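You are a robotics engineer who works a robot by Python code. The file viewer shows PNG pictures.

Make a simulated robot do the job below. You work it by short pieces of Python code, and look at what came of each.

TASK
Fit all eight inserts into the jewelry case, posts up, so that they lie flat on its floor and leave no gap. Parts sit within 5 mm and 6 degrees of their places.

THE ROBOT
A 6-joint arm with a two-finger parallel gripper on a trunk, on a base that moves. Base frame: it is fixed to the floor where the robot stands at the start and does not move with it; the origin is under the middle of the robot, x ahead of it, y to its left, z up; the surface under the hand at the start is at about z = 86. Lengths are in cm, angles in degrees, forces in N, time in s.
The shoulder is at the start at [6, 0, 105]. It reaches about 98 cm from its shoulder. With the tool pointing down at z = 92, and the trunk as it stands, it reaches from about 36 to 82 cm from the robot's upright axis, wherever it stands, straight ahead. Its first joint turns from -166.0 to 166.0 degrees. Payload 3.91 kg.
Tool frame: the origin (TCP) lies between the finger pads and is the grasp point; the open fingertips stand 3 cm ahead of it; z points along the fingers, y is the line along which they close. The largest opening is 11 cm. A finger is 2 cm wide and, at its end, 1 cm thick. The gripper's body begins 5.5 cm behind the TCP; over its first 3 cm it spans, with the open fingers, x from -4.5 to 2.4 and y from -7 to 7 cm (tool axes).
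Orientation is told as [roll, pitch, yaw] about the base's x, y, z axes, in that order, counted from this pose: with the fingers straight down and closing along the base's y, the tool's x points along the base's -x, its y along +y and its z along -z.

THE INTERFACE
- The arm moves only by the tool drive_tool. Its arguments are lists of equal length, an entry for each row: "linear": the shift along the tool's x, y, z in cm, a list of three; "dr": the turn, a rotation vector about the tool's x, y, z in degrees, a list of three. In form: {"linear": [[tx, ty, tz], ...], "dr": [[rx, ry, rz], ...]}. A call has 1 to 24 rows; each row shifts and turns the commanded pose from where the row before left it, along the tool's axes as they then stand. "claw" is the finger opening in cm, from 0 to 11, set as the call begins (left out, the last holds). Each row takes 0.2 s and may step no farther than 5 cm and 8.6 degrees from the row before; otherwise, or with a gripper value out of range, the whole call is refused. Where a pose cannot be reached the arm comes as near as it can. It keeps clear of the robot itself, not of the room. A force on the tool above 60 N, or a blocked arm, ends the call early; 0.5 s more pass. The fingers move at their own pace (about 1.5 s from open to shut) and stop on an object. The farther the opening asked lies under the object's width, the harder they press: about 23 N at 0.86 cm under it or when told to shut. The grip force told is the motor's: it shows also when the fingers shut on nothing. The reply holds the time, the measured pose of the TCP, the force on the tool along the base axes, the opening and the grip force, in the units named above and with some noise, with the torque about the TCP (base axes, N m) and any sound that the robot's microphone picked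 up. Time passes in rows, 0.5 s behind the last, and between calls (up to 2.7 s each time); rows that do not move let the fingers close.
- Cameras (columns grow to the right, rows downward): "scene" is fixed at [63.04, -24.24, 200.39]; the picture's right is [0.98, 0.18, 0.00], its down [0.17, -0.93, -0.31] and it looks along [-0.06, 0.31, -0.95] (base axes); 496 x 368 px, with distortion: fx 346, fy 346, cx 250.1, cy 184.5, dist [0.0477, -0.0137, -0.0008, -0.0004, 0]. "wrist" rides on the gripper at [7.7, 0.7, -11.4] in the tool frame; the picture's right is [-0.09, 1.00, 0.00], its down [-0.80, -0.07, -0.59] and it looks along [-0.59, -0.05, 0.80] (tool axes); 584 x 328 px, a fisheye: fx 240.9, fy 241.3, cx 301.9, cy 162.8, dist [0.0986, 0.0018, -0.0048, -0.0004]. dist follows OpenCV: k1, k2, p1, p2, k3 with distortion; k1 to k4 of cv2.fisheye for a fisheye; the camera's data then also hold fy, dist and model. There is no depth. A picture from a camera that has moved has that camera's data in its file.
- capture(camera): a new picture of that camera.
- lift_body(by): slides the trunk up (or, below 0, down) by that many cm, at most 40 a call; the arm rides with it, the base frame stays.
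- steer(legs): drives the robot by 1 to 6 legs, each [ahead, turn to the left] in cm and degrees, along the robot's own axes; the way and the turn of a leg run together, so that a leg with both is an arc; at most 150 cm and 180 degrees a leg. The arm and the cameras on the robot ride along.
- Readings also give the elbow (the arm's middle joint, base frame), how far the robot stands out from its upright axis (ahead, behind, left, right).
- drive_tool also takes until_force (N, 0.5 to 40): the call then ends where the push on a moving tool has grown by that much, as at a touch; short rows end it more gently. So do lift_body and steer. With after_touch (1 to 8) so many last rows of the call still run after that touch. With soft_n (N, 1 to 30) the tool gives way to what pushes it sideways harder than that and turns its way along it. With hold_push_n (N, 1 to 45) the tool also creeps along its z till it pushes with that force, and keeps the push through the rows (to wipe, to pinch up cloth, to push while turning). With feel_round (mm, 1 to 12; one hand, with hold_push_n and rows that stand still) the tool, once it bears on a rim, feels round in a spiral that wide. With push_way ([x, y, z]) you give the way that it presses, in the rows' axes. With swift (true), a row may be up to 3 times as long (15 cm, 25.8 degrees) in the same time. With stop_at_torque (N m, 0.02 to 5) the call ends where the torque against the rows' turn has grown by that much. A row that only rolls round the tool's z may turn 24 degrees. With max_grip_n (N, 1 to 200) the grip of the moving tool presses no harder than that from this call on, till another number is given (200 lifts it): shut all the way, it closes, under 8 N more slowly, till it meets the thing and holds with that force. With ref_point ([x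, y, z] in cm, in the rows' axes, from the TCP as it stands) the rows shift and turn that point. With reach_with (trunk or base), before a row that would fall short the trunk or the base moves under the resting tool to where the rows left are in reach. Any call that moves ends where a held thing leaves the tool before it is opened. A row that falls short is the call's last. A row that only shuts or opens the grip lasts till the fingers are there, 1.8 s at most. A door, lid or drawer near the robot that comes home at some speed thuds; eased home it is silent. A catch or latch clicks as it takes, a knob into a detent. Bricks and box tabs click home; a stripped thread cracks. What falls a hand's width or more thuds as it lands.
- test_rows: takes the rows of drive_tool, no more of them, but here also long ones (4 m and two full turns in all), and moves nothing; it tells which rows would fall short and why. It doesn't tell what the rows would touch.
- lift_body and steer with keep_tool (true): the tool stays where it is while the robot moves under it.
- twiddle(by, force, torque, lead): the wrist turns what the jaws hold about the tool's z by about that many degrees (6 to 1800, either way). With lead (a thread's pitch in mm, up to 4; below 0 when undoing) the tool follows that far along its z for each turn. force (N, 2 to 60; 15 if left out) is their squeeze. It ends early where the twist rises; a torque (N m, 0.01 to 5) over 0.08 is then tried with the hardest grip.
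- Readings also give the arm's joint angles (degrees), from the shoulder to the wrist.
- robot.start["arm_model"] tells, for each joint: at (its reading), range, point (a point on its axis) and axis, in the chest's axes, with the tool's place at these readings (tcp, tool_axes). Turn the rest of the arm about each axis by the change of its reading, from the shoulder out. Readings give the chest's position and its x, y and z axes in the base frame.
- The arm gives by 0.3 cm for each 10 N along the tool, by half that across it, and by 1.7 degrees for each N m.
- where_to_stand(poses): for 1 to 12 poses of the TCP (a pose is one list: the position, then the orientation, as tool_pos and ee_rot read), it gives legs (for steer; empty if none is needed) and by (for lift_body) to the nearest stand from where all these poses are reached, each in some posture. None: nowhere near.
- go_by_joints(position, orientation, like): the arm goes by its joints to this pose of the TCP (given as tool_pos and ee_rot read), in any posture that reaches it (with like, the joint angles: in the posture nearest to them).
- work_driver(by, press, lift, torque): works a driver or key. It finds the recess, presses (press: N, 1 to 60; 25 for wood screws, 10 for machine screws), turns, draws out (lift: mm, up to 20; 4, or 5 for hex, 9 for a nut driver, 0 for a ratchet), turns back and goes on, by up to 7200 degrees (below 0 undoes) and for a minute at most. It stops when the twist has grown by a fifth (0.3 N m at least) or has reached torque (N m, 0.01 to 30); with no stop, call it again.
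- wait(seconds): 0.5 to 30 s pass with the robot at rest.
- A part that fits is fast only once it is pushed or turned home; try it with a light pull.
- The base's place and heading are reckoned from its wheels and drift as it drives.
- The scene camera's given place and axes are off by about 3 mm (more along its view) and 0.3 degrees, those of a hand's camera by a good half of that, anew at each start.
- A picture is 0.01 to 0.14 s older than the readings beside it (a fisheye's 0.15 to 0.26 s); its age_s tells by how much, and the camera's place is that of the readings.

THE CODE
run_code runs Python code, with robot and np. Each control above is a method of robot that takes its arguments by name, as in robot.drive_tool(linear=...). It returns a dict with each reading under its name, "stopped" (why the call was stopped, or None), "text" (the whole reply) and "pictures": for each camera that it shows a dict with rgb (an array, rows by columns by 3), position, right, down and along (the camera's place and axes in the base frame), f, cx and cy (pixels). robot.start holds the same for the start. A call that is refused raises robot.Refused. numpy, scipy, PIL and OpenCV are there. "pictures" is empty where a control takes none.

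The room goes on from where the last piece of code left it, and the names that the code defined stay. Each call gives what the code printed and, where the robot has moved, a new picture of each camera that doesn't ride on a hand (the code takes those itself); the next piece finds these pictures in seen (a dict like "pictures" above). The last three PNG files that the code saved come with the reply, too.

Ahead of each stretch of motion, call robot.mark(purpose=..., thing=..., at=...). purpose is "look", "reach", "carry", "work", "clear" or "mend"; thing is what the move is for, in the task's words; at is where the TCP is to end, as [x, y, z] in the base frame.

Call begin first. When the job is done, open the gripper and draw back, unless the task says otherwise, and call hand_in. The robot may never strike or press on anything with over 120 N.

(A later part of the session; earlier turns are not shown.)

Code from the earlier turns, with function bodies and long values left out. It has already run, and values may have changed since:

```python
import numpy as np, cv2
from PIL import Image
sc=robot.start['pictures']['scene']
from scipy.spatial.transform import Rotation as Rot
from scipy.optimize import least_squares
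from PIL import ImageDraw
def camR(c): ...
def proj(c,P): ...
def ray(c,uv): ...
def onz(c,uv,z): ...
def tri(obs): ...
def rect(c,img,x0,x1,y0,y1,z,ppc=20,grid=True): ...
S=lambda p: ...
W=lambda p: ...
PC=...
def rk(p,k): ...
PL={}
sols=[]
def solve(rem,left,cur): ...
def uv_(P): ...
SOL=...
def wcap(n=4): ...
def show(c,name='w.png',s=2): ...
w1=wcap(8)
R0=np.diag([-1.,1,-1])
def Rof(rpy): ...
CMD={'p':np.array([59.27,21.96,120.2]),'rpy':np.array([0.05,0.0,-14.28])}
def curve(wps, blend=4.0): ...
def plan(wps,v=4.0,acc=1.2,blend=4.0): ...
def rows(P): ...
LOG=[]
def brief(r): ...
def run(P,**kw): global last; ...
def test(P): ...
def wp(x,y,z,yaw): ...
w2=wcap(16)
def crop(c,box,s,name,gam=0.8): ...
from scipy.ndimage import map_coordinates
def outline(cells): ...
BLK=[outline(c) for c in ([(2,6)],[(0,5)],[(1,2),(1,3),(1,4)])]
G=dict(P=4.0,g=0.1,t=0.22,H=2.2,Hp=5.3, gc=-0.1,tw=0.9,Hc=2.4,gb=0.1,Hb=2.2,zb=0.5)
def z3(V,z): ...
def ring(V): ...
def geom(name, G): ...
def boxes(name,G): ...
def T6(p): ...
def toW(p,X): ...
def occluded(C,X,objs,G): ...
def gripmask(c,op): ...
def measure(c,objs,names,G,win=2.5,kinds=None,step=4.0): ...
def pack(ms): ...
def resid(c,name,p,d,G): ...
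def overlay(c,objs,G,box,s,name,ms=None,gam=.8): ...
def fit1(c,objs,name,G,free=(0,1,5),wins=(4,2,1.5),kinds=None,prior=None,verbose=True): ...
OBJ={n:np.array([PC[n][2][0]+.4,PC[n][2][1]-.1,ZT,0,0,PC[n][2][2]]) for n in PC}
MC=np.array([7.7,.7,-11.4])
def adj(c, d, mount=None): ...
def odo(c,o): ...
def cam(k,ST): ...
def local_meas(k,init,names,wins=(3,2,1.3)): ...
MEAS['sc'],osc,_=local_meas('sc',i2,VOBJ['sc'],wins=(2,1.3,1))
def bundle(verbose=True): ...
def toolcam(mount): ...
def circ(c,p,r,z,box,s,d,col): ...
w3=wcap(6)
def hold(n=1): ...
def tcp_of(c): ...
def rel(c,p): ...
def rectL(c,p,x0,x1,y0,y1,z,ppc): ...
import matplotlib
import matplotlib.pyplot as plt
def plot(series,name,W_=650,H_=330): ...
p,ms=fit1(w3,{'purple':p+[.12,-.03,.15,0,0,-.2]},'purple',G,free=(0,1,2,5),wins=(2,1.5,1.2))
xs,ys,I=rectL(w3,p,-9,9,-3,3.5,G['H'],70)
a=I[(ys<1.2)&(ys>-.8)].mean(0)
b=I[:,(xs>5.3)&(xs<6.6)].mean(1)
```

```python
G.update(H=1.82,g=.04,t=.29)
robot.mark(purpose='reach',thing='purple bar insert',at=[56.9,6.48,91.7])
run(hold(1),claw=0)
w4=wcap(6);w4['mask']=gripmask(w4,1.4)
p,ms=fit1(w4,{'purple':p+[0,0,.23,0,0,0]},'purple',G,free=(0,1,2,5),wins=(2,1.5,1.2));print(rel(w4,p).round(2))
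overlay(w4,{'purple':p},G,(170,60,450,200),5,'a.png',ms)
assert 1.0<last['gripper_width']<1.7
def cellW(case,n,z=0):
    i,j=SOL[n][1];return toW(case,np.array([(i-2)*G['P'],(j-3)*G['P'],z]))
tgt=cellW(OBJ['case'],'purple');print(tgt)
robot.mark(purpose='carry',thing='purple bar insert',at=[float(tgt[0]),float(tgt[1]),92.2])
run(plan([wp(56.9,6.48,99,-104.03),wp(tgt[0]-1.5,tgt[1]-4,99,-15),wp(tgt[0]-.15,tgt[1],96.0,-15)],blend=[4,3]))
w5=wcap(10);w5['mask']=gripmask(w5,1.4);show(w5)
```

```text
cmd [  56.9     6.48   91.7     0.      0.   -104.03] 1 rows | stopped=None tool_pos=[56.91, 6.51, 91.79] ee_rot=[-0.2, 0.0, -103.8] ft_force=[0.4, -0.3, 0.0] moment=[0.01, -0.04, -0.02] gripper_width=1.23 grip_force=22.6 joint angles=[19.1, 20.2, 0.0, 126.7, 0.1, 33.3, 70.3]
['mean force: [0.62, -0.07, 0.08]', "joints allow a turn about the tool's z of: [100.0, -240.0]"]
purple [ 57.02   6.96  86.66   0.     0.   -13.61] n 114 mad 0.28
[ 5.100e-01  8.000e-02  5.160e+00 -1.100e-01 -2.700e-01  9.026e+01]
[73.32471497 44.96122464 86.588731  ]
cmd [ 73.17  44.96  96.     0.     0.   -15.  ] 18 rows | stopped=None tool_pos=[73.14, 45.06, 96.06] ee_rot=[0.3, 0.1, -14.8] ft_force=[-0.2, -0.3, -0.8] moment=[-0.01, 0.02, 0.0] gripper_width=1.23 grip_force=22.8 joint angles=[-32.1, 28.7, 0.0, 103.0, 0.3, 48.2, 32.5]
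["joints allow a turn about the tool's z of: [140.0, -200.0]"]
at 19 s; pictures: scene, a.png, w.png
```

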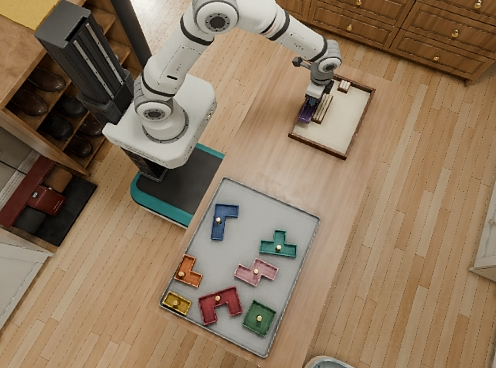

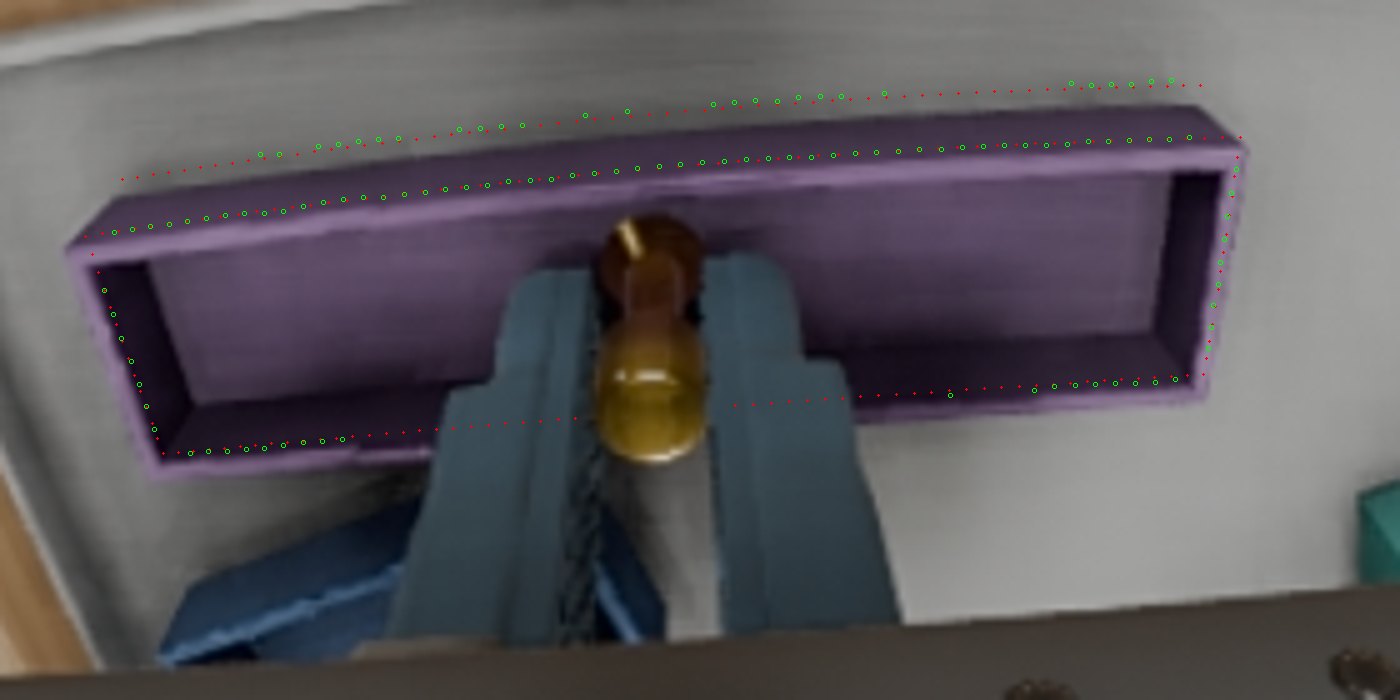

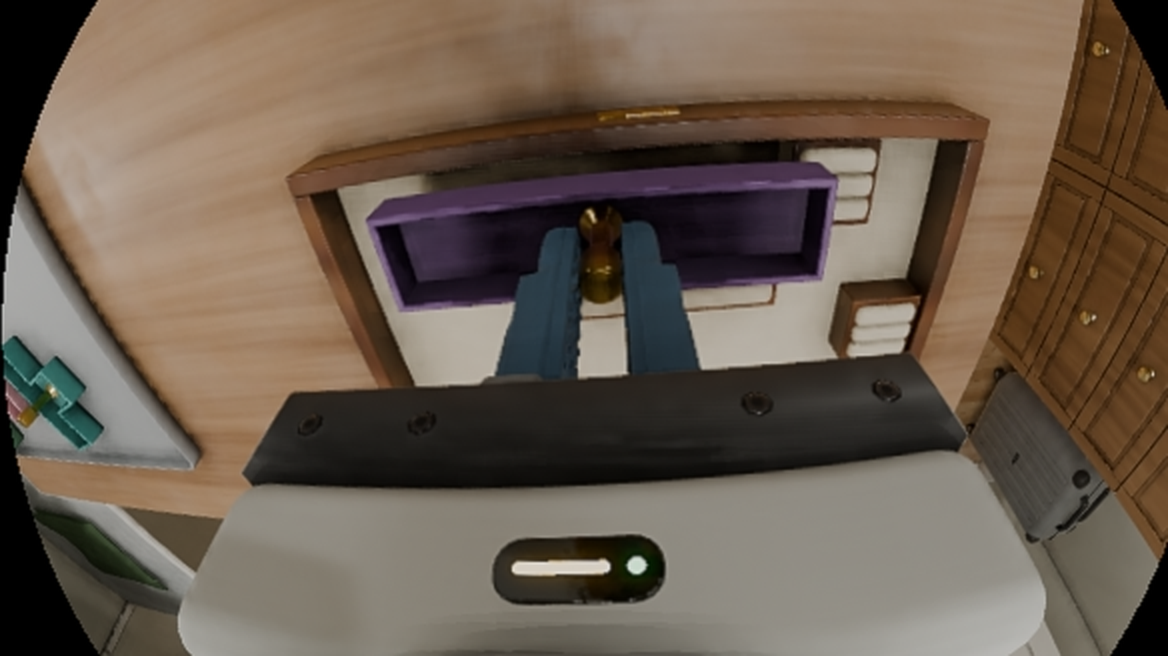

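```python
def samples(c,objs,name,G,kinds=None,step=4.0):
    Hh,Ww=c['img'].shape[:2];S,S2,K=geom(name,G);p=objs[name];R=[]
    for k in range(len(S)):
        if kinds and K[k] not in kinds: continue
        A=toW(p,S[k]);Lw=np.linalg.norm(A[1]-A[0]);e=proj(c,np.linspace(A[0],A[1],6));Lp=np.linalg.norm(np.diff(e,axis=0),axis=1).sum()
        if not np.isfinite(Lp) or Lp>900:continue
        mg=max(0.5/Lw,3/max(Lp,1))
        if mg>0.45: continue
        ts=np.linspace(mg,1-mg,max(2,int(Lp*(1-2*mg)/step)))
        X=A[0]+ts[:,None]*(A[1]-A[0]);u=proj(c,X);dl=(A[1]-A[0])/Lw;inw=T6(p)[0]@np.cross([0,0,1],(S[k][1]-S[k][0])/Lw)
        tg=proj(c,X+dl*.02)-u;tg/=np.linalg.norm(tg,axis=1,keepdims=True);nn=np.c_[-tg[:,1],tg[:,0]]
        hw=((proj(c,X+inw*G['t']/2)-u)*nn).sum(1);nn*=np.sign(hw)[:,None];hw=np.abs(hw)   # normal points inward
        ok=(u[:,0]>5)&(u[:,0]<Ww-6)&(u[:,1]>5)&(u[:,1]<Hh-6)
        ok&=~c['mask'][np.clip(u[:,1].round().astype(int),0,Hh-1),np.clip(u[:,0].round().astype(int),0,Ww-1)]
        C=c['position'];facing=(C-X)@inw;hz=C[2]-X[:,2]
        if K[k]=='floor': ok&=facing>0.1*hz
        if K[k]=='rimin': ok&=facing<-0.02*hz
        if K[k]=='rimout': ok&=facing>0.02*hz
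        if K[k] in('foot','blk'): ok&=facing<-0.15*hz
        if not ok.any(): continue
        for o in (-.25,0,.25): ok&=~occluded(C,X+o*dl,objs,G)
        if K[k]=='bar':
            for o in(-.3,.3): ok&=~occluded(C,X+o*inw+[0,0,.02],objs,G)
        if K[k] in('foot','blk'): ok&=~occluded(C,X-.25*inw,objs,G)&~occluded(C,X+[0,0,.5],objs,G)
        if K[k]=='floor': ok&=~occluded(C,X+.25*inw,objs,G)&~occluded(C,X+[0,0,.5],objs,G)
        if K[k]=='rimin': ok&=~occluded(C,X+.3*inw,{n:q for n,q in objs.items() if n!='case'},G)
        for j in np.where(ok)[0]: R.append((k,ts[j],u[j],nn[j],tg[j],hw[j],K[k],facing[j]/hz[j]))
    return R
def scores(c,R,name,win):
    ds=np.arange(-win,win+.01,.1);s=np.arange(-win-7,win+7.01,.25);out=[]
    u=np.array([r[2] for r in R]);nn=np.array([r[3] for r in R]);tg=np.array([r[4] for r in R])
    q=u[:,None,None]+s[None,:,None,None]*nn[:,None,None]+np.linspace(-2,2,5)[None,None,:,None]*tg[:,None,None]
    pr=np.stack([map_coordinates(c['img'][...,ch],[q[...,1],q[...,0]],order=1,mode='nearest').mean(2) for ch in range(3)],-1)
    x=s[None]-s[:,None];Kk=x*np.exp(-x*x/(2*.6**2));Kk/=np.abs(Kk).sum(1).max()/2
    D=np.einsum('ab,nbc->nac',Kk,pr);lum=D.sum(2)/np.sqrt(3);nr=np.linalg.norm(D,axis=2);chrom=np.sqrt(np.maximum(nr**2-lum**2,0))
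    for j,r in enumerate(R):
        f=lambda a,o:np.interp(ds+o,s,a[j])
        if r[6]=='bar':
            hw=max(r[5],.9);a=np.maximum(-f(lum,hw),0)
            b=np.maximum(f(lum,-hw),0) if r[7]<-.08 else .6*np.hypot(f(lum,-hw),2*f(chrom,-hw))
            out.append(a+b+1.5*np.sqrt(a*b))
        elif r[6] in('floor','rimin'): out.append(np.maximum(f(lum,0),0))
        elif r[6]=='blk': out.append(np.maximum(-f(lum,0),0))
        else: out.append(np.hypot(f(lum,0),1.5*f(chrom,0)))
    return ds,np.array(out)
def measure(c,objs,names,G,win=1.5,kinds=None,step=4.0):
    out=[]
    for name in names:
        R=samples(c,objs,name,G,kinds,step)
        if not R: continue
        ds,Sx=scores(c,R,name,win)
        for r,s in zip(R,Sx):
            b=int(s.argmax())
            if 0<b<len(ds)-1 and s[b]>9: out.append((name,r[0],r[1],r[2]+ds[b]*r[3],r[3],r[6],s[b]))
    return out
def coarse(c,objs,name,G,rng=(.6,.6,0,2),kinds=None,N=(17,17,7,11)):
    R=samples(c,objs,name,G,kinds);p=np.array(objs[name],float)
    if len(R)<5: return p
    d=dict(k=np.array([r[0] for r in R]),t=np.array([r[1] for r in R]),u=np.array([r[2] for r in R]),n=np.array([r[3] for r in R]))
    idx=[0,1,2,5];J=np.stack([resid(c,name,p+np.eye(6)[i]*.05,d,G)/.05 for i in idx],1)
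    win=min(25,float(np.ceil((np.abs(J)@np.array(rng)).max()))+1);ds,Sx=scores(c,R,name,win)
    from scipy.ndimage import gaussian_filter1d
    Sx=gaussian_filter1d(np.sqrt(Sx+4),3,axis=1)
    # weight so that short sides count too
    cnt=np.bincount(d['k']);Sx*=(1/np.sqrt(cnt[d['k']]))[:,None]
    gr=np.stack(np.meshgrid(*[np.linspace(-r,r,n) if r else [0.] for r,n in zip(rng,N)],indexing='ij'),-1).reshape(-1,4)
    I=np.clip(np.round((gr@J.T+win)/.1).astype(int),0,len(ds)-1);tot=Sx[np.arange(len(R))[None],I].sum(1)
    p[idx]+=gr[tot.argmax()];return p
def fit(c,objs,name,G,free=(0,1,5),rng=(.6,.6,0,2),kinds=None,prior=None,verbose=True):
    o=dict(objs)
    if rng is not None:
        o[name]=coarse(c,o,name,G,rng,kinds);o[name]=coarse(c,o,name,G,tuple(np.array(rng)/4),kinds,N=(9,9,5,7))
    return fit1(c,o,name,G,free,(1.6,1.2),kinds,prior,verbose)
def unrel(c,q):
    t,R=tcp_of(c);return np.r_[t+R@q[:3],Rot.from_matrix(R@R0@Rot.from_euler('xyz',q[3:],degrees=True).as_matrix()).as_euler('xyz',degrees=True)]
np.set_printoptions(suppress=True,precision=3,linewidth=160)
for c in (w2,w3,w4):
    p,ms=fit(c,{'purple':np.array([57,6.85,86.55,0,0,-13.8])},'purple',G,free=(0,1,2,5),rng=(.4,.4,.3,1));print(tcp_of(c)[0],rel(c,p))
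q4=rel(w4,p)
o5={'purple':unrel(w5,q4),'case':OBJ['case'].copy()}
o5['purple'],ms=fit(w5,o5,'purple',G,free=(0,1,2,5),rng=(.3,.3,.2,1));print(rel(w5,o5['purple']))
o5['case'],ms2=fit(w5,o5,'case',G,free=(0,1,2,5),rng=(.8,.8,.6,1))
overlay(w5,o5,G,(135,40,505,200),4,'a.png',ms+ms2,gam=.65)
```

```text
purple [ 57.01   6.88  86.64   0.     0.   -14.08] n 120 mad 0.1
[56.678  6.711 98.546] [ 0.222  0.286 11.904 -0.109 -0.044 90.367]
purple [ 57.08   6.92  86.6    0.     0.   -13.66] n 132 mad 0.1
[56.948  6.61  91.821] [ 0.327  0.068  5.221 -0.087 -0.2   90.702]
purple [ 56.85   6.82  86.92   0.     0.   -13.67] n 141 mad 0.11
[56.837  6.466 91.819] [ 0.334 -0.046  4.898 -0.108 -0.27  90.202]
purple [72.96 45.15 91.21 -0.1  -0.51 75.33] n 141 mad 0.1
[ 0.329 -0.051  4.917 -0.108 -0.27  90.264]
case [ 81.03  44.89  87.23   0.     0.   -14.46] n 186 mad 0.11
at 19 s; pictures: a.png
```

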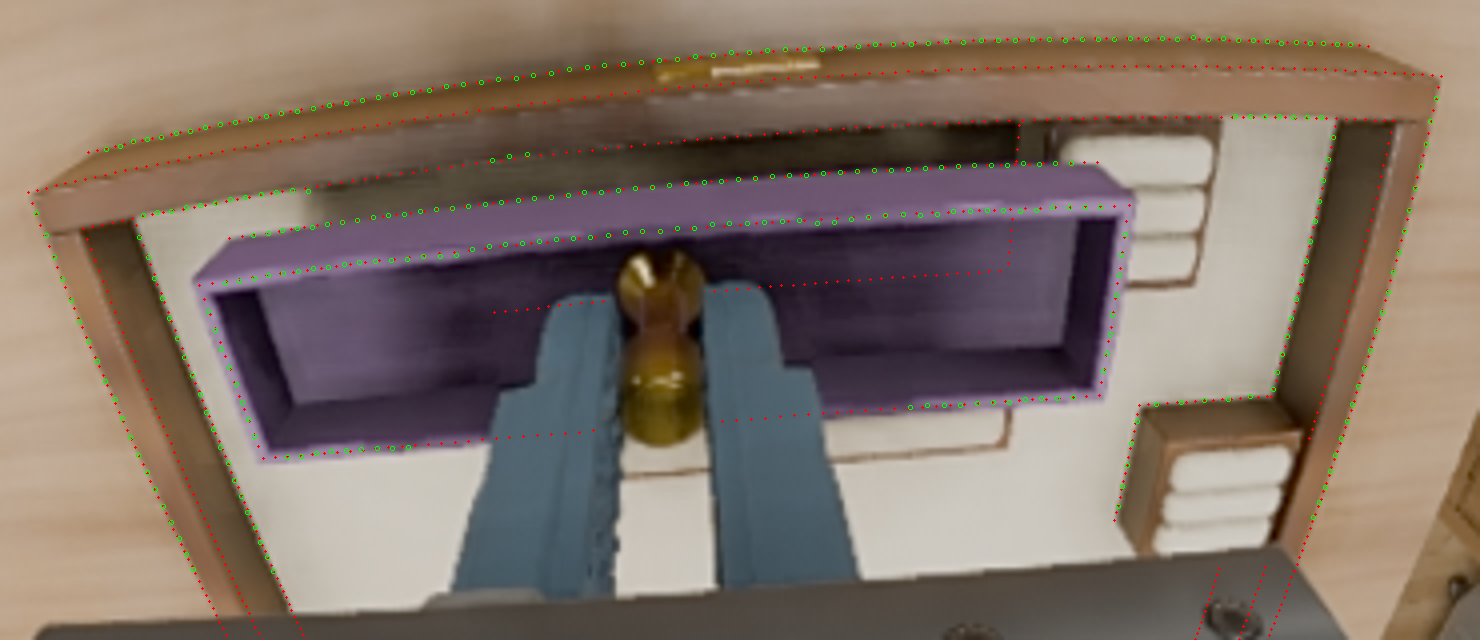

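```python
_geom0=geom
def geom(name,G):
    S,S2,K=_geom0(name,G)
    if name=='case':
        T=np.concatenate([ring(z3((V-[2,3])*G['P']+N*G['gb'],G['Hb'])) for V,N in BLK]);S=np.concatenate([S,T]);return S,S,K+['btop']*12
    return S,S2,K
def boxes(name,G,_b=boxes):
    B=_b(name,G)
    if name=='case': B[-3:,1,2]=G['Hb']
    return B
_samples0=samples
def samples(c,objs,name,G,kinds=None,step=4.0):
    R=_samples0(c,objs,name,G,kinds,step);return [r for r in R if not(r[6]=='btop' and r[7]<.05)]
_scores0=scores
def scores(c,R,name,win): return _scores0(c,[r[:6]+('blk',r[7]) if r[6]=='btop' else r for r in R],name,win)
G['Hb']=2.05
for c,o in((w3,{'teal':OBJ['teal']+[0,.5,.5,0,0,0]}),(w4,{'teal':OBJ['teal']+[0,.5,.5,0,0,0]}),(w2,{'teal':OBJ['teal']+[0,.5,.5,0,0,0]})):
    fit(c,o,'teal',G,free=(0,1,2,5),rng=(.8,.8,.5,1.5))
def casefit(views,keys,verbose=True):
    # each view: (cam,objs); own 6-dof case pose per view, shared dims
    for it in range(2):
        D=[pack(measure(c,o,['case'],G,1.5,step=3))['case'] for c,o in views]
        def f(x):
            g=dict(G);g.update(zip(keys,x));R=[]
            for i,(c,o) in enumerate(views):
                p=x[len(keys)+6*i:][:6];R+=[resid(c,'case',p,D[i],g),p[3:5]/.3*.3]
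            return np.concatenate(R)
        s=least_squares(f,np.r_[[G[k] for k in keys],np.concatenate([o['case'] for c,o in views])],loss='cauchy',f_scale=.3)
        G.update(zip(keys,s.x))
        for i,(c,o) in enumerate(views):o['case']=s.x[len(keys)+6*i:][:6].copy()
    sd=np.sqrt(np.diag(np.linalg.pinv(s.jac.T@s.jac)))*.3
    print({k:(round(float(G[k]),3),round(float(sd[j]),3)) for j,k in enumerate(keys)},[o['case'] for c,o in views])
    for i,(c,o) in enumerate(views):
        r=resid(c,'case',o['case'],D[i],G);K=geom('case',G)[2]
        print({f'{K[k]}{k}':(int((D[i]['k']==k).sum()),round(float(np.median(r[D[i]['k']==k])),2)) for k in np.unique(D[i]['k'])})
oc1={'case':fit(w1,{'case':np.array([80.85,44.6,86.9,0,0,-14.7])},'case',G,free=(0,1,2,5),rng=(.5,.5,.5,.5))[0]}
ocs={'case':fit(sc,{'case':np.array([80.55,45.3,86.9,0,0,-14.7])},'case',G,free=(0,1,5),rng=(.5,.5,0,.5))[0]}
casefit([(w5,o5),(w1,oc1),(sc,ocs)],['gc','tw','Hc','gb','Hb','zb'])
overlay(w5,o5,G,(135,40,505,200),4,'a.png',measure(w5,o5,['case'],G),gam=.65)
xs,ys,I=rectL(w5,o5['case'],-13,3,-16,16,G['Hc'],40);Image.fromarray(np.clip(255*(np.clip(I,0,255)/255)**.65,0,255).astype(np.uint8)).rotate(-90,expand=True).save('b.png')
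```

```text
teal [69.82 -7.02 86.61  0.    0.    2.89] n 30 mad 0.09
teal [69.52 -6.86 87.05  0.    0.    2.05] n 35 mad 0.15
teal [69.61 -7.06 86.69  0.    0.    2.29] n 53 mad 0.21
case [ 80.84  44.6   86.9    0.     0.   -14.65] n 173 mad 0.09
case [ 80.6   45.36  86.9    0.     0.   -14.78] n 92 mad 0.19
{'gc': (-0.026, 0.018), 'tw': (0.969, 0.024), 'Hc': (2.08, 0.032), 'gb': (0.111, 0.012), 'Hb': (1.94, 0.035), 'zb': (0.759, 0.072)} [array([ 80.949,  44.881,  87.268,   0.144,   0.031, -14.424]), array([ 80.698,  44.501,  87.104,  -0.099,   0.267, -14.669]), array([ 80.398,  44.689,  88.034,  -0.273,   0.135, -14.757])]
{'floor0': (27, -0.0), 'floor2': (19, -0.02), 'rimin7': (31, -0.03), 'rimout8': (27, 0.02), 'rimout10': (31, 0.02), 'foot15': (103, 0.0), 'blk16': (7, 0.04), 'blk19': (7, -0.06), 'btop33': (3, -0.32), 'btop34': (10, 0.05), 'btop37': (9, -0.11), 'btop38': (2, 0.04)}
{'floor1': (6, 0.0), 'floor2': (17, -0.03), 'rimin4': (25, -0.01), 'rimin7': (29, 0.01), 'rimout9': (8, -0.09), 'rimout10': (28, -0.01), 'foot12': (29, -0.02), 'foot15': (41, 0.02), 'blk16': (3, -0.16), 'blk19': (2, -0.0), 'blk20': (2, -0.05), 'blk24': (3, -0.02), 'blk27': (14, -0.03), 'btop29': (1, 0.02), 'btop33': (2, 0.29), 'btop34': (3, 0.18), 'btop37': (14, 0.34), 'btop38': (3, 0.21)}
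{'floor2': (12, -0.01), 'rimin4': (16, -0.01), 'rimout9': (22, 0.0), 'rimout10': (15, -0.01), 'rimout11': (21, -0.03), 'foot12': (18, 0.0), 'blk16': (2, 0.02), 'blk20': (2, 0.0), 'blk24': (2, -0.02), 'btop34': (1, 0.52), 'btop35': (2, 1.25), 'btop38': (2, 0.67), 'btop39': (6, 0.56)}
at 19 s; pictures: a.png, b.png
```

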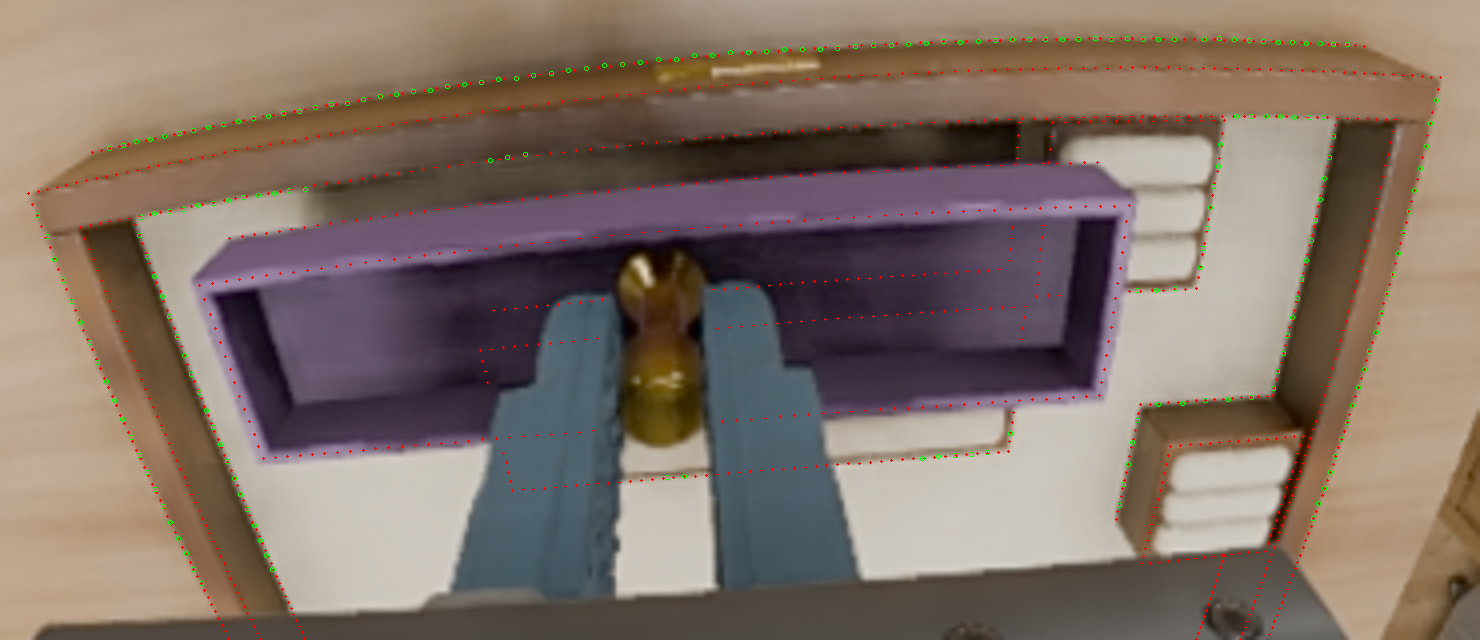

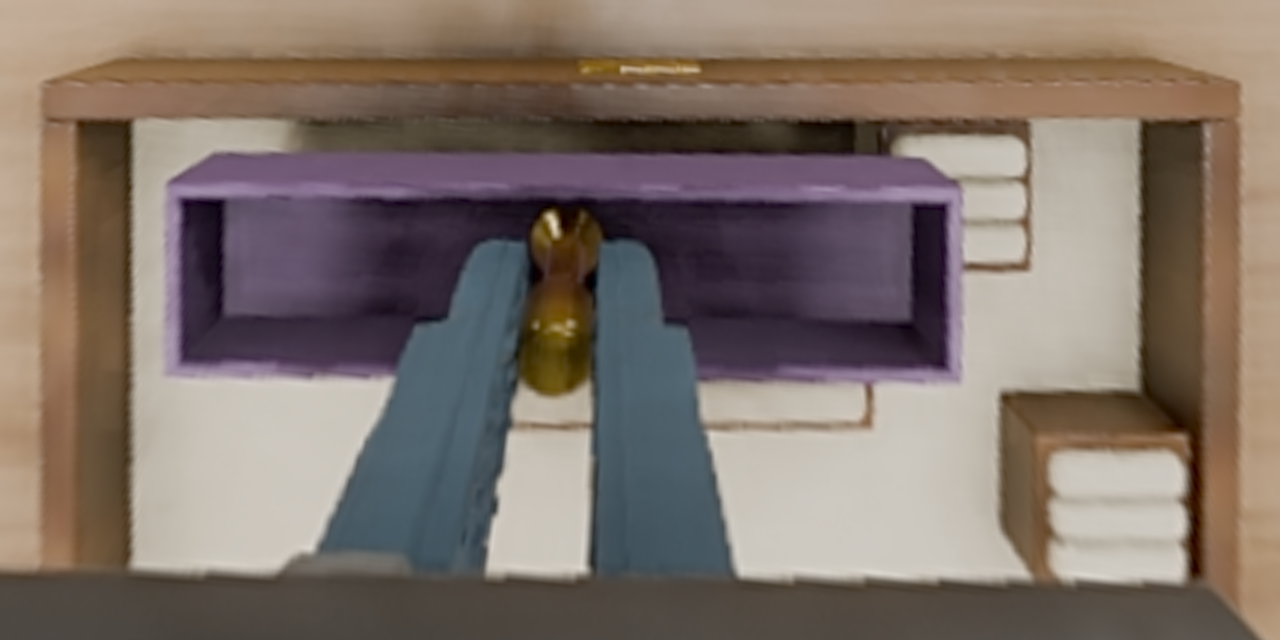

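```python
w6=wcap(10);w6['mask']=gripmask(w6,1.4)
print(np.abs(w6['img']-w5['img']).mean(),tcp_of(w6)[0],tcp_of(w5)[0],w6['age_s'])
o6={n:v.copy() for n,v in o5.items()}
o6['purple'],ms=fit(w6,o6,'purple',G,free=(0,1,2,5),rng=(.3,.3,.2,1));print(rel(w6,o6['purple']))
o6['case'],ms2=fit(w6,o6,'case',G,free=(0,1,2,5),rng=(.5,.5,.5,1))
def incase(o,n):
    Rc,tc=T6(o['case']);Rp,tp=T6(o[n]);i,j=SOL[n][1];e=Rc.T@(tp-tc)-[(i-2)*G['P'],(j-3)*G['P'],0]
    a=Rot.from_matrix(Rc.T@Rp).as_euler('xyz',degrees=True);Rr=Rc.T@Rp
    return np.r_[e,np.degrees([-Rr[1,2],Rr[0,2]]),(a[2]+45)%90-45]
print(incase(o5,'purple'),incase(o6,'purple'))
```

```text
2.2597077207929614 [73.29  45.096 96.126] [73.29  45.096 96.126] 0.223
purple [72.96 45.15 91.21 -0.1  -0.51 75.32] n 141 mad 0.09
[ 0.328 -0.05   4.919 -0.108 -0.27  90.258]
case [ 80.95  44.88  87.27   0.14   0.03 -14.42] n 203 mad 0.08
[ 0.197  0.282  3.941  0.365 -0.132 -0.247] [ 0.196  0.285  3.939  0.365 -0.133 -0.259]
at 19 s; pictures: none, as the robot has not moved
```

```python
r=robot.wait(seconds=0.5);print(brief(r))
w6=wcap(10);w6['mask']=gripmask(w6,1.4)
print(np.abs(w6['img']-w5['img']).mean(),tcp_of(w6)[0],tcp_of(w5)[0],w6['age_s'])
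o6['purple'],ms=fit(w6,o6,'purple',G,free=(0,1,2,5),rng=(.3,.3,.2,1));print(rel(w6,o6['purple']))
o6['case'],ms2=fit(w6,o6,'case',G,free=(0,1,2,5),rng=(.6,.6,.6,1))
o6['case'],ms2=fit(w6,o6,'case',G,free=(0,1,2,3,4,5),rng=None)
print(incase(o6,'purple'),Rot.from_matrix(tcp_of(w6)[1]@R0).as_euler('xyz',degrees=True))
```

```text
stopped=None tool_pos=[73.13, 45.06, 96.07] ee_rot=[0.3, 0.1, -14.8] ft_force=[1.1, 0.2, -0.3] moment=[0.01, 0.02, -0.03] gripper_width=1.23 grip_force=22.7 joint angles=[-32.1, 28.6, 0.0, 103.0, 0.3, 48.2, 32.5]
1.7527000501169394 [73.279 45.095 96.136] [73.29  45.096 96.126] 0.231
purple [72.95 45.15 91.22 -0.1  -0.51 75.35] n 141 mad 0.1
[ 0.327 -0.052  4.92  -0.111 -0.279 90.279]
case [ 80.93  44.87  87.2    0.14   0.03 -14.4 ] n 201 mad 0.11
case [ 80.93  44.87  87.19   0.14   0.16 -14.4 ] n 202 mad 0.1
[ 0.197  0.298  4.005  0.367 -0.259 -0.245] [  0.23    0.013 -14.926]
at 20 s; pictures: scene
```

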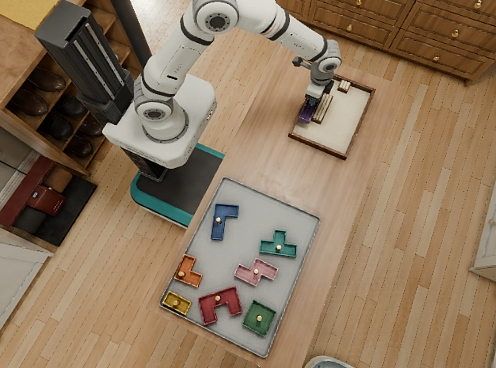

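```python
def corrected(c,o,n,h,off=(0,0),dyaw=0,tilt=1.0):
    # commanded tool pose that brings piece n to height h over its place
    Rc,tc=T6(o['case']);Rp,tp=T6(o[n]);i,j=SOL[n][1]
    td=tc+Rc@np.array([(i-2)*G['P']+off[0],(j-3)*G['P']+off[1],h])
    e=incase(o,n);Q=Rc@Rot.from_rotvec([-e[3]*tilt,-e[4]*tilt,dyaw-e[5]],degrees=True).as_matrix()@Rc.T
    t,R=tcp_of(c);tn=td+Q@(t-tp)
    rpy=Rot.from_matrix(Q@Rof(CMD['rpy'])@R0).as_euler('xyz',degrees=True);rpy[2]=CMD['rpy'][2]+(rpy[2]-CMD['rpy'][2]+180)%360-180
    return np.r_[CMD['p']+tn-t,rpy]
def look(n,o,q,op=1.4,rng=(.4,.4,.3,1),others=(),nav=10):
    c=wcap(nav);c['mask']=gripmask(c,op);o={k:v.copy() for k,v in o.items()};o[n]=unrel(c,q)
    o[n],ms=fit(c,o,n,G,free=(0,1,2,5),rng=(.25,.25,.2,1.5))
    o['case'],m2=fit(c,o,'case',G,free=(0,1,2,5),rng=rng)
    print('in hand',rel(c,o[n]),'in case',incase(o,n),'tcp',tcp_of(c)[0],Rot.from_matrix(tcp_of(c)[1]@R0).as_euler('xyz',degrees=True))
    return c,o,ms+m2
o6['case'][3:5]=[.1,.08]
t=corrected(w6,o6,'purple',2.5,off=(.04,.03),tilt=.7);print(t)
P=plan([t],v=.6,acc=.4);run(np.r_[P,P[-1:]])
qh=rel(w6,o6['purple'])
w7,o7,ms=look('purple',o6,qh)
overlay(w7,o7,G,(125,40,515,200),4,'a.png',ms,gam=.65)
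```

```text
[ 72.967  44.77   94.485  -0.287   0.124 -14.754]
cmd [ 72.97  44.77  94.48  -0.29   0.12 -14.75] 5 rows | stopped=None tool_pos=[73.03, 44.91, 94.66] ee_rot=[-0.2, -0.3, -15.0] ft_force=[0.3, 0.2, -0.9] moment=[-0.02, 0.03, 0.0] gripper_width=1.23 grip_force=22.9 joint angles=[-32.1, 29.6, 0.0, 104.1, -0.4, 46.2, 33.0]
["joints allow a turn about the tool's z of: [140.0, -200.0]"]
purple [72.61 44.82 89.59 -0.22 -0.08 75.32] n 140 mad 0.1
case [ 80.73  44.83  86.88   0.1    0.08 -14.42] n 205 mad 0.09
in hand [ 0.33  -0.053  4.922 -0.111 -0.279 90.258] in case [ 0.132 -0.024  2.708 -0.018 -0.298 -0.26 ] tcp [72.94  44.806 94.517] [ -0.196  -0.107 -14.935]
at 21 s; pictures: scene, a.png
```

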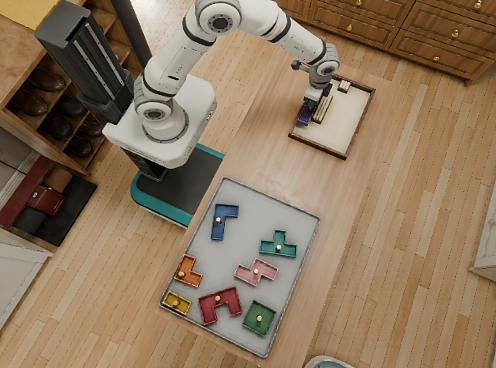

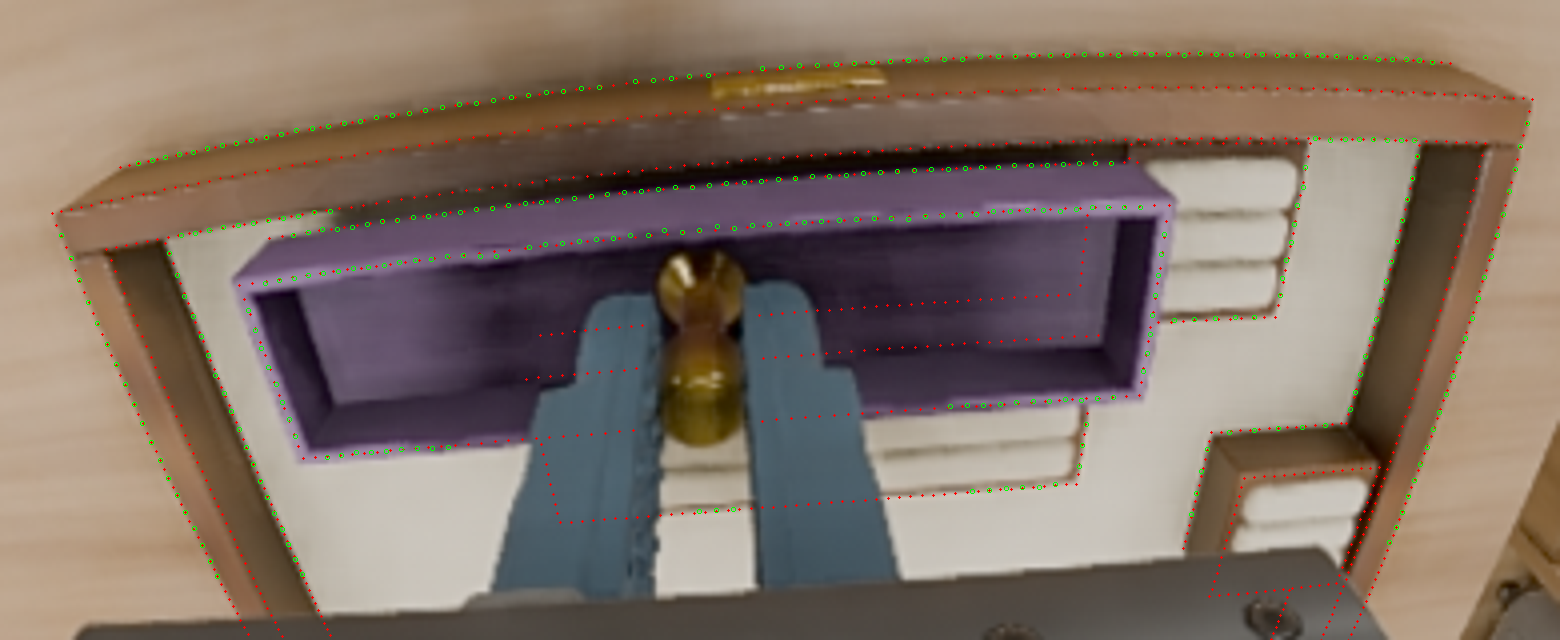

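```python
w8,o8,ms=look('purple',o7,qh)
print(np.abs(w8['img']-w7['img']).mean(),w7['spread'],w8['age_s'])
r=robot.wait(seconds=0.5);print(brief(r),r['time_s'],r['chest position'],r['robot x, y, heading'])
w9,o9,ms=look('purple',o7,qh)
for c,l in LOG: print(l['time_s'],l['chest position'],l['robot x, y, heading'],l['trunk travel left (down, up)'],np.array(l['tool_pos'])-c[:3])
```

```text
purple [72.61 44.82 89.59 -0.22 -0.08 75.33] n 140 mad 0.1
case [ 80.73  44.83  86.88   0.1    0.08 -14.42] n 205 mad 0.09
in hand [ 0.329 -0.053  4.923 -0.111 -0.279 90.26 ] in case [ 0.132 -0.025  2.707 -0.018 -0.298 -0.253] tcp [72.94  44.806 94.517] [ -0.196  -0.107 -14.935]
0.5896277077068716 [0. 0. 0.] 0.215
stopped=None tool_pos=[73.03, 44.9, 94.66] ee_rot=[-0.2, -0.3, -15.0] ft_force=[-0.3, 0.1, -0.6] moment=[-0.01, 0.04, -0.01] gripper_width=1.23 grip_force=23.1 joint angles=[-32.1, 29.6, 0.0, 104.1, -0.4, 46.3, 33.0] 21.2 [17.34, 30.18, 104.99] [17.05, 30.45, -14.2]
purple [72.61 44.81 89.61 -0.2  -0.09 75.32] n 141 mad 0.1
case [ 80.8   44.84  87.07   0.1    0.08 -14.44] n 202 mad 0.09
in hand [ 0.33  -0.053  4.917 -0.111 -0.279 90.253] in case [ 0.073 -0.065  2.527 -0.015 -0.284 -0.243] tcp [72.938 44.797 94.525] [ -0.193  -0.094 -14.936]
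12.7 [17.33, 30.17, 104.99] [17.05, 30.45, -14.2] [-47.5, 13.5] [ 0.07 -0.04 -0.05]
14.1 [17.34, 30.16, 104.99] [17.05, 30.45, -14.2] [-47.5, 13.5] [0.   0.04 0.09]
14.9 [17.33, 30.17, 104.99] [17.05, 30.45, -14.2] [-47.5, 13.5] [0.01 0.03 0.09]
19.1 [17.34, 30.18, 104.99] [17.05, 30.45, -14.2] [-47.5, 13.5] [-0.035  0.099  0.06 ]
20.7 [17.34, 30.18, 104.99] [17.05, 30.45, -14.2] [-47.5, 13.5] [0.063 0.14  0.175]
at 21 s; pictures: scene
```

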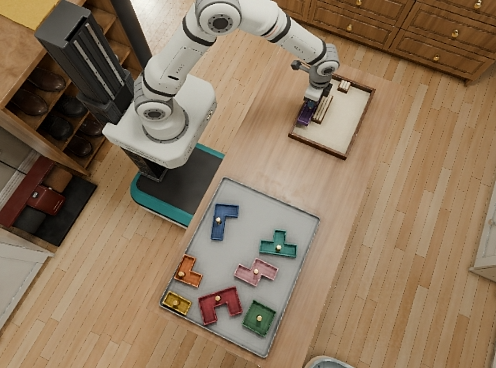

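```python
def insert(c,o,n,off=(0,0),hend=-.08,F=5,**kw):
    h0=incase(o,n)[2];t=corrected(c,o,n,h0,off,tilt=.5);cur=np.r_[CMD['p'],CMD['rpy']];d=t-cur
    hs=[h0];
    while hs[-1]>hend+1e-6:
        h=hs[-1];st=.2 if h>1.55 else(.4 if h>.7 else .2);hs.append(max(h-st,hend))
    P=[]
    for i,h in enumerate(hs[1:]):
        q=cur+d*min(1,(i+1)/1.0 if h0<2.7 else (i+1)/2);q[2]=t[2]-(h0-h);P.append(q)
    print('correction',d)
    return run(P,until_force=F,**kw)
robot.mark(purpose='carry',thing='purple bar insert',at=[72.95,44.86,91.9])
r=insert(w9,o9,'purple',off=(.03,.03))
r=robot.wait(seconds=.5);print(brief(r),r['text'].split('\n')[-2:])
w10,o10,ms=look('purple',{**o9},qh)
overlay(w10,o10,G,(105,40,535,200),3,'a.png',None,gam=.65)
```

```text
correction [-0.007  0.101 -0.001  0.007  0.142  0.243]
cmd [ 72.96  44.87  91.88  -0.28   0.27 -14.51] 11 rows | stopped=stopped in row 11: the force on the tool changed by as much as was asked; the commanded pose now lies on the row's line, as far along as the tool got tool_pos=[73.01, 45.01, 92.3] ee_rot=[-0.3, 0.4, -14.4] ft_force=[-0.5, -0.3, 1.3] moment=[0.06, -0.06, -0.02] gripper_width=1.23 grip_force=23.1 joint angles=[-32.2, 31.9, 0.0, 104.4, -0.1, 44.1, 32.4]
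["joints allow a turn about the tool's z of: [140.0, -200.0]", "stopped in row 11: the force on the tool changed by as much as was asked; the commanded pose now lies on the row's line, as far along as the tool got"]
stopped=None tool_pos=[73.01, 45.01, 92.3] ee_rot=[-0.3, 0.4, -14.4] ft_force=[0.5, 0.4, 0.8] moment=[0.11, -0.06, 0.02] gripper_width=1.23 grip_force=23.1 joint angles=[-32.2, 31.9, 0.0, 104.4, -0.1, 44.1, 32.4] ['chest position: [17.33, 30.17, 104.99]', 'chest axes: [[0.9691, -0.2468, -0.0001], [0.2468, 0.9691, 0.0], [0.0001, 0.0, 1.0]]']
purple [72.75 44.94 87.41  0.19  0.02 75.59] n 90 mad 0.1
case [ 80.95  44.81  87.11   0.1    0.08 -14.49] n 203 mad 0.09
in hand [ 0.302 -0.042  4.931 -0.11  -0.28  90.084] in case [ 0.036  0.071  0.289 -0.119  0.105  0.075] tcp [73.088 44.922 92.334] [ -0.3     0.295 -14.496]
at 24 s; pictures: scene, a.png
```

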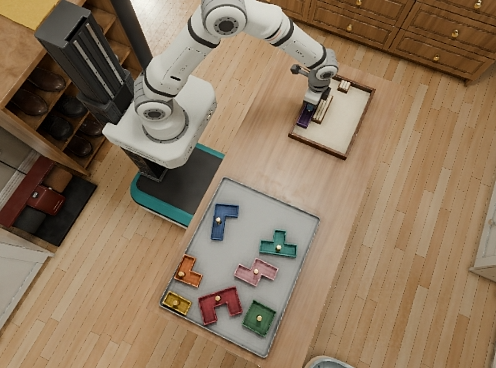

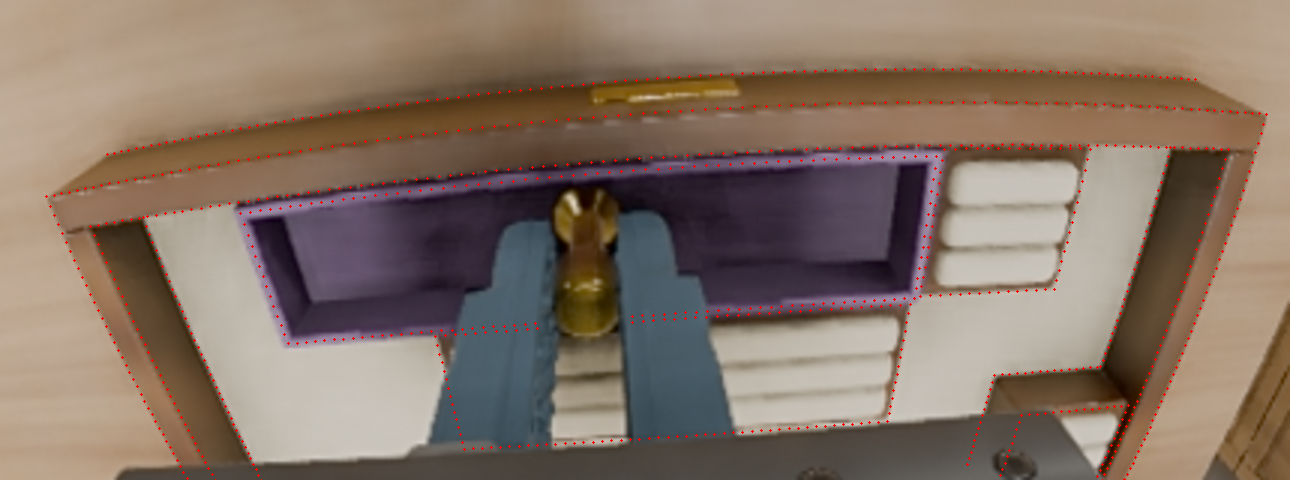

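```python
G.update(H=2.1,ch=.28,Hp=5.1)
_geom1=geom
def geom(name,G):
    S,S2,K=_geom1(name,G)
    if name!='case':
        S=S.copy();S[len(S)//2:,:,2]=G['ch']
    return S,S,K
CMD['p'][2]=92.17
CASE={'case':o10['case'].copy(),'purple':o10['purple']-[0,0,.28,0,0,0]}
ZT=86.63
TRAY={n:np.array([osc[n][0],osc[n][1]-.3,ZT,0,0,osc[n][5]]) for n in PC if n!='purple'}
TRAY['teal'][[0,1,5]]=[69.5,-7.3,2.3]
def release_and_reach(done,n,yaw,zg=92.1,op=3.6):
    x,y=CMD['p'][:2];y0=CMD['rpy'][2];gx,gy=TRAY[n][:2]
    robot.mark(purpose='clear',thing=done+' insert',at=[float(x),float(y),99.])
    run(hold(1),claw=op)
    robot.mark(purpose='reach',thing=n+' insert',at=[float(gx),float(gy),zg])
    P=plan([wp(x,y,100.5,y0),wp(gx,gy,100.5,yaw),wp(gx,gy,zg,yaw)],blend=[4.5,4.5],v=4.3,acc=1.1)
    t=test(P[np.unique(np.r_[np.arange(0,len(P),2),len(P)-1])]);assert 'every row' in t,t
    run(P)
    return pick_look(n,op)
def pick_look(n,op):
    robot.wait(seconds=.5);c=wcap(8);c['mask']=gripmask(c,op)
    o={k:v.copy() for k,v in TRAY.items()};t,R=tcp_of(c);o[n][:3]+=R@[.3,-.05,0]
    o[n],ms=fit(c,o,n,G,free=(0,1,2,5),rng=(.6,.6,.3,2));print('rel',rel(c,o[n]),'tcp',t)
    overlay(c,o,G,(90,10,530,200),3,'a.png',ms,gam=.7);return c,o
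wk,ok_=release_and_reach('purple bar','teal',-87.7)
```

```text
cmd [ 72.96  44.87  92.17  -0.28   0.27 -14.51] 1 rows | stopped=None tool_pos=[72.97, 44.87, 92.25] ee_rot=[-0.3, 0.4, -14.4] ft_force=[0.0, -0.5, -0.6] moment=[-0.02, 0.0, 0.0] gripper_width=3.57 grip_force=0.1 joint angles=[-32.2, 31.8, 0.0, 104.6, -0.1, 43.9, 32.4]
['mean force: [0.24, -0.18, 0.34]', "joints allow a turn about the tool's z of: [140.0, -200.0]"]
cmd [ 69.5  -7.3  92.1   0.    0.  -87.7] 19 rows | stopped=None tool_pos=[69.48, -7.28, 91.97] ee_rot=[0.2, 0.2, -87.6] ft_force=[-0.8, -0.7, 0.4] moment=[0.03, -0.03, 0.01] gripper_width=3.57 grip_force=0.1 joint angles=[23.6, 39.3, 0.0, 91.1, 0.4, 49.7, 49.4]
["joints allow a turn about the tool's z of: [120.0, -220.0]"]
teal [69.77 -7.22 86.77  0.    0.    2.63] n 87 mad 0.11
rel [ 0.025  0.202  5.426 -0.179  0.237 90.22 ] tcp [69.55  -7.275 92.193]
at 30 s; pictures: scene, a.png
```

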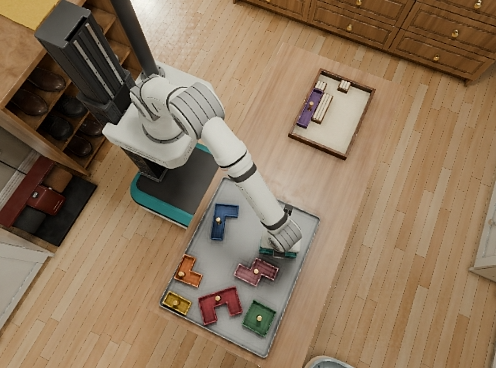

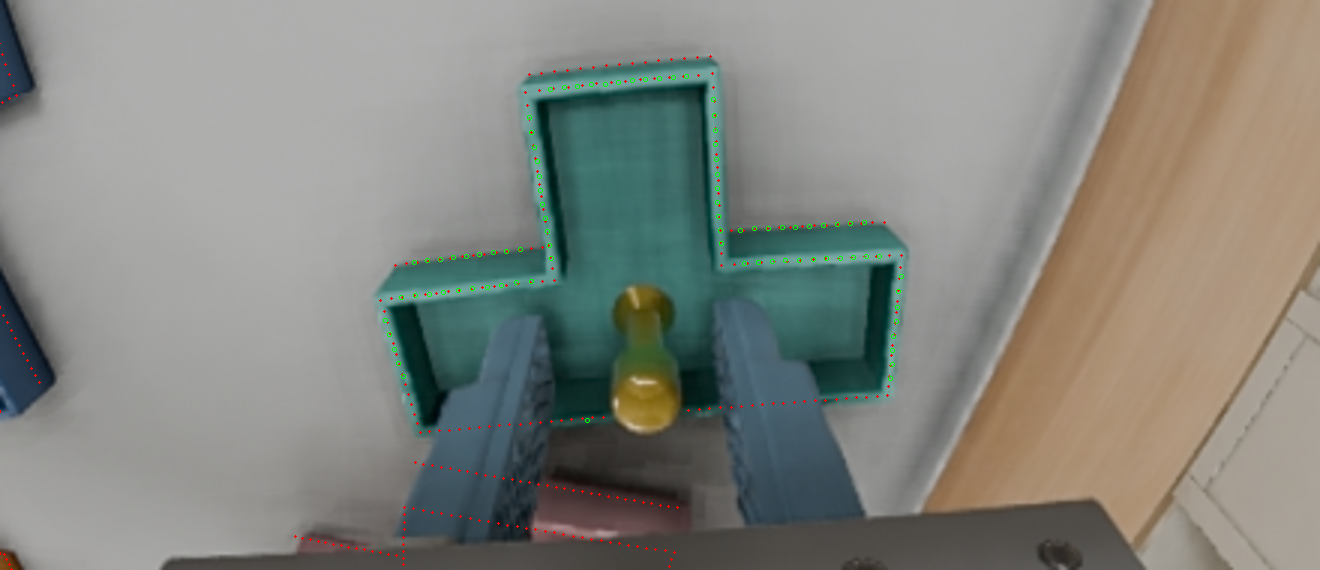

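```python
M_=np.array([.3,-.05,0]);OFFC=np.array([.07,.05,.1])
CASE_R=tcp_of(w10)[1]
TRUE={k:np.r_[v[:3]-CASE_R@M_,v[3:]] for k,v in CASE.items()}
def grasp(n,c,o):
    q=rel(c,o[n]);e=q[:3]-M_;e[2]=0
    robot.mark(purpose='reach',thing=n+' insert',at=[float(v) for v in CMD['p']+Rof(CMD['rpy'])@e])
    if np.linalg.norm(e)>.2:
        t=np.r_[CMD['p']+Rof(CMD['rpy'])@e,CMD['rpy']];run([t]*6,claw=0);q[:2]=M_[:2]
    else: run(hold(1),claw=0);q[1]=M_[1]
    if last['grip_force']<15: robot.wait(seconds=.5)
    return q
def carry(n,q,yaw_place,h=2.8,zt=101,via=None):
    # yaw_place: rough tool yaw; refined so that the piece lines up with the case
    case=TRUE['case'];e=(yaw_place+q[5]-case[5]+45)%90-45;yaw=yaw_place-e
    k=int(round((yaw+q[5]-case[5])/90))%4;ok=[kk for s in sols[:1] for kk,_ in PL[n][s[n]]];assert k in ok,(k,ok)
    R=Rof([0,0,yaw]);t=cellW(case,n,h)-R@(q[:3]-M_)-OFFC
    robot.mark(purpose='carry',thing=n+' insert',at=[float(t[0]),float(t[1]),float(t[2]-h)])
    x,y=CMD['p'][:2]
    P=plan([wp(x,y,zt,CMD['rpy'][2]),wp(t[0],t[1],zt,yaw),wp(*t,yaw)],blend=[3.5,3.2],v=4.3,acc=1.0)
    tt=test(P[np.unique(np.r_[np.arange(0,len(P),2),len(P)-1])]);assert 'every row' in tt,tt
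    run(P);robot.wait(seconds=.5)
    o={k:np.r_[v[:3]+R@M_,v[3:]] for k,v in TRUE.items()}
    c=wcap(10);c['mask']=gripmask(c,1.4);o[n]=unrel(c,q)
    o[n],ms=fit(c,o,n,G,free=(0,1,2,5),rng=(.4,.4,.3,2.5))
    o['case'],m2=fit(c,o,'case',G,free=(0,1,2,5),rng=(.6,.6,.4,1));ms+=m2
    for k in TRUE:
        if k!='case':
            o[k]=moved(TRUE['case'],o['case'],TRUE[k]);o[k],m3=fit(c,o,k,G,rng=(.2,.2,0,.8),kinds=['bar'],prior=(.2,.2,1));ms+=m3;print('   ',k,incase(o,k))
    print('in hand',rel(c,o[n]),'in case',incase(o,n),'tcp',tcp_of(c)[0])
    overlay(c,o,G,(90,0,530,200),3,'a.png',ms,gam=.65);return c,o
def moved(c0,c1,p):
    R0_,t0=T6(c0);R1,t1=T6(c1);Rp,tp=T6(p);Q=R1@R0_.T
    return np.r_[t1+Q@(tp-t0),Rot.from_matrix(Q@Rp).as_euler('xyz',degrees=True)]
q=grasp('teal',wk,ok_);assert 1<last['gripper_width']<1.7
del TRAY['teal']
wh,oh=carry('teal',q,-104.5)
```

```text
cmd [ 69.76  -7.56  92.1    0.     0.   -87.7 ] 6 rows | stopped=None tool_pos=[69.84, -7.37, 92.05] ee_rot=[0.2, 0.2, -87.6] ft_force=[-0.3, 0.1, 0.1] moment=[0.01, -0.01, -0.02] gripper_width=1.29 grip_force=22.8 joint angles=[23.7, 39.6, 0.0, 90.2, 0.4, 50.2, 49.4]
['mean force: [0.28, -0.24, 0.27]', "joints allow a turn about the tool's z of: [120.0, -220.0]"]
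cmd [  74.31   34.11   95.22    0.      0.   -104.71] 17 rows | stopped=None tool_pos=[74.38, 34.19, 95.17] ee_rot=[0.1, 0.1, -104.5] ft_force=[0.0, 0.9, -0.4] moment=[-0.02, 0.0, 0.01] gripper_width=1.29 grip_force=23.3 joint angles=[-20.1, 28.0, 0.0, 105.6, 0.2, 46.3, 110.2]
["joints allow a turn about the tool's z of: [60.0, -280.0]"]
teal [ 74.28  34.66  89.79  -0.03   0.3  -14.4 ] n 95 mad 0.19
case [ 81.12  45.29  87.19   0.1    0.08 -14.6 ] n 115 mad 0.13
purple [72.86 45.38 87.21  0.19  0.02 75.68] n 33 mad 0.09
    purple [-0.019  0.009  0.009 -0.12   0.105  0.282]
in hand [ 0.311 -0.074  5.508 -0.179  0.237 90.162] in case [ 0.053 -0.007  2.616 -0.135  0.22   0.196] tcp [74.271 34.325 95.301]
at 35 s; pictures: scene, a.png
```

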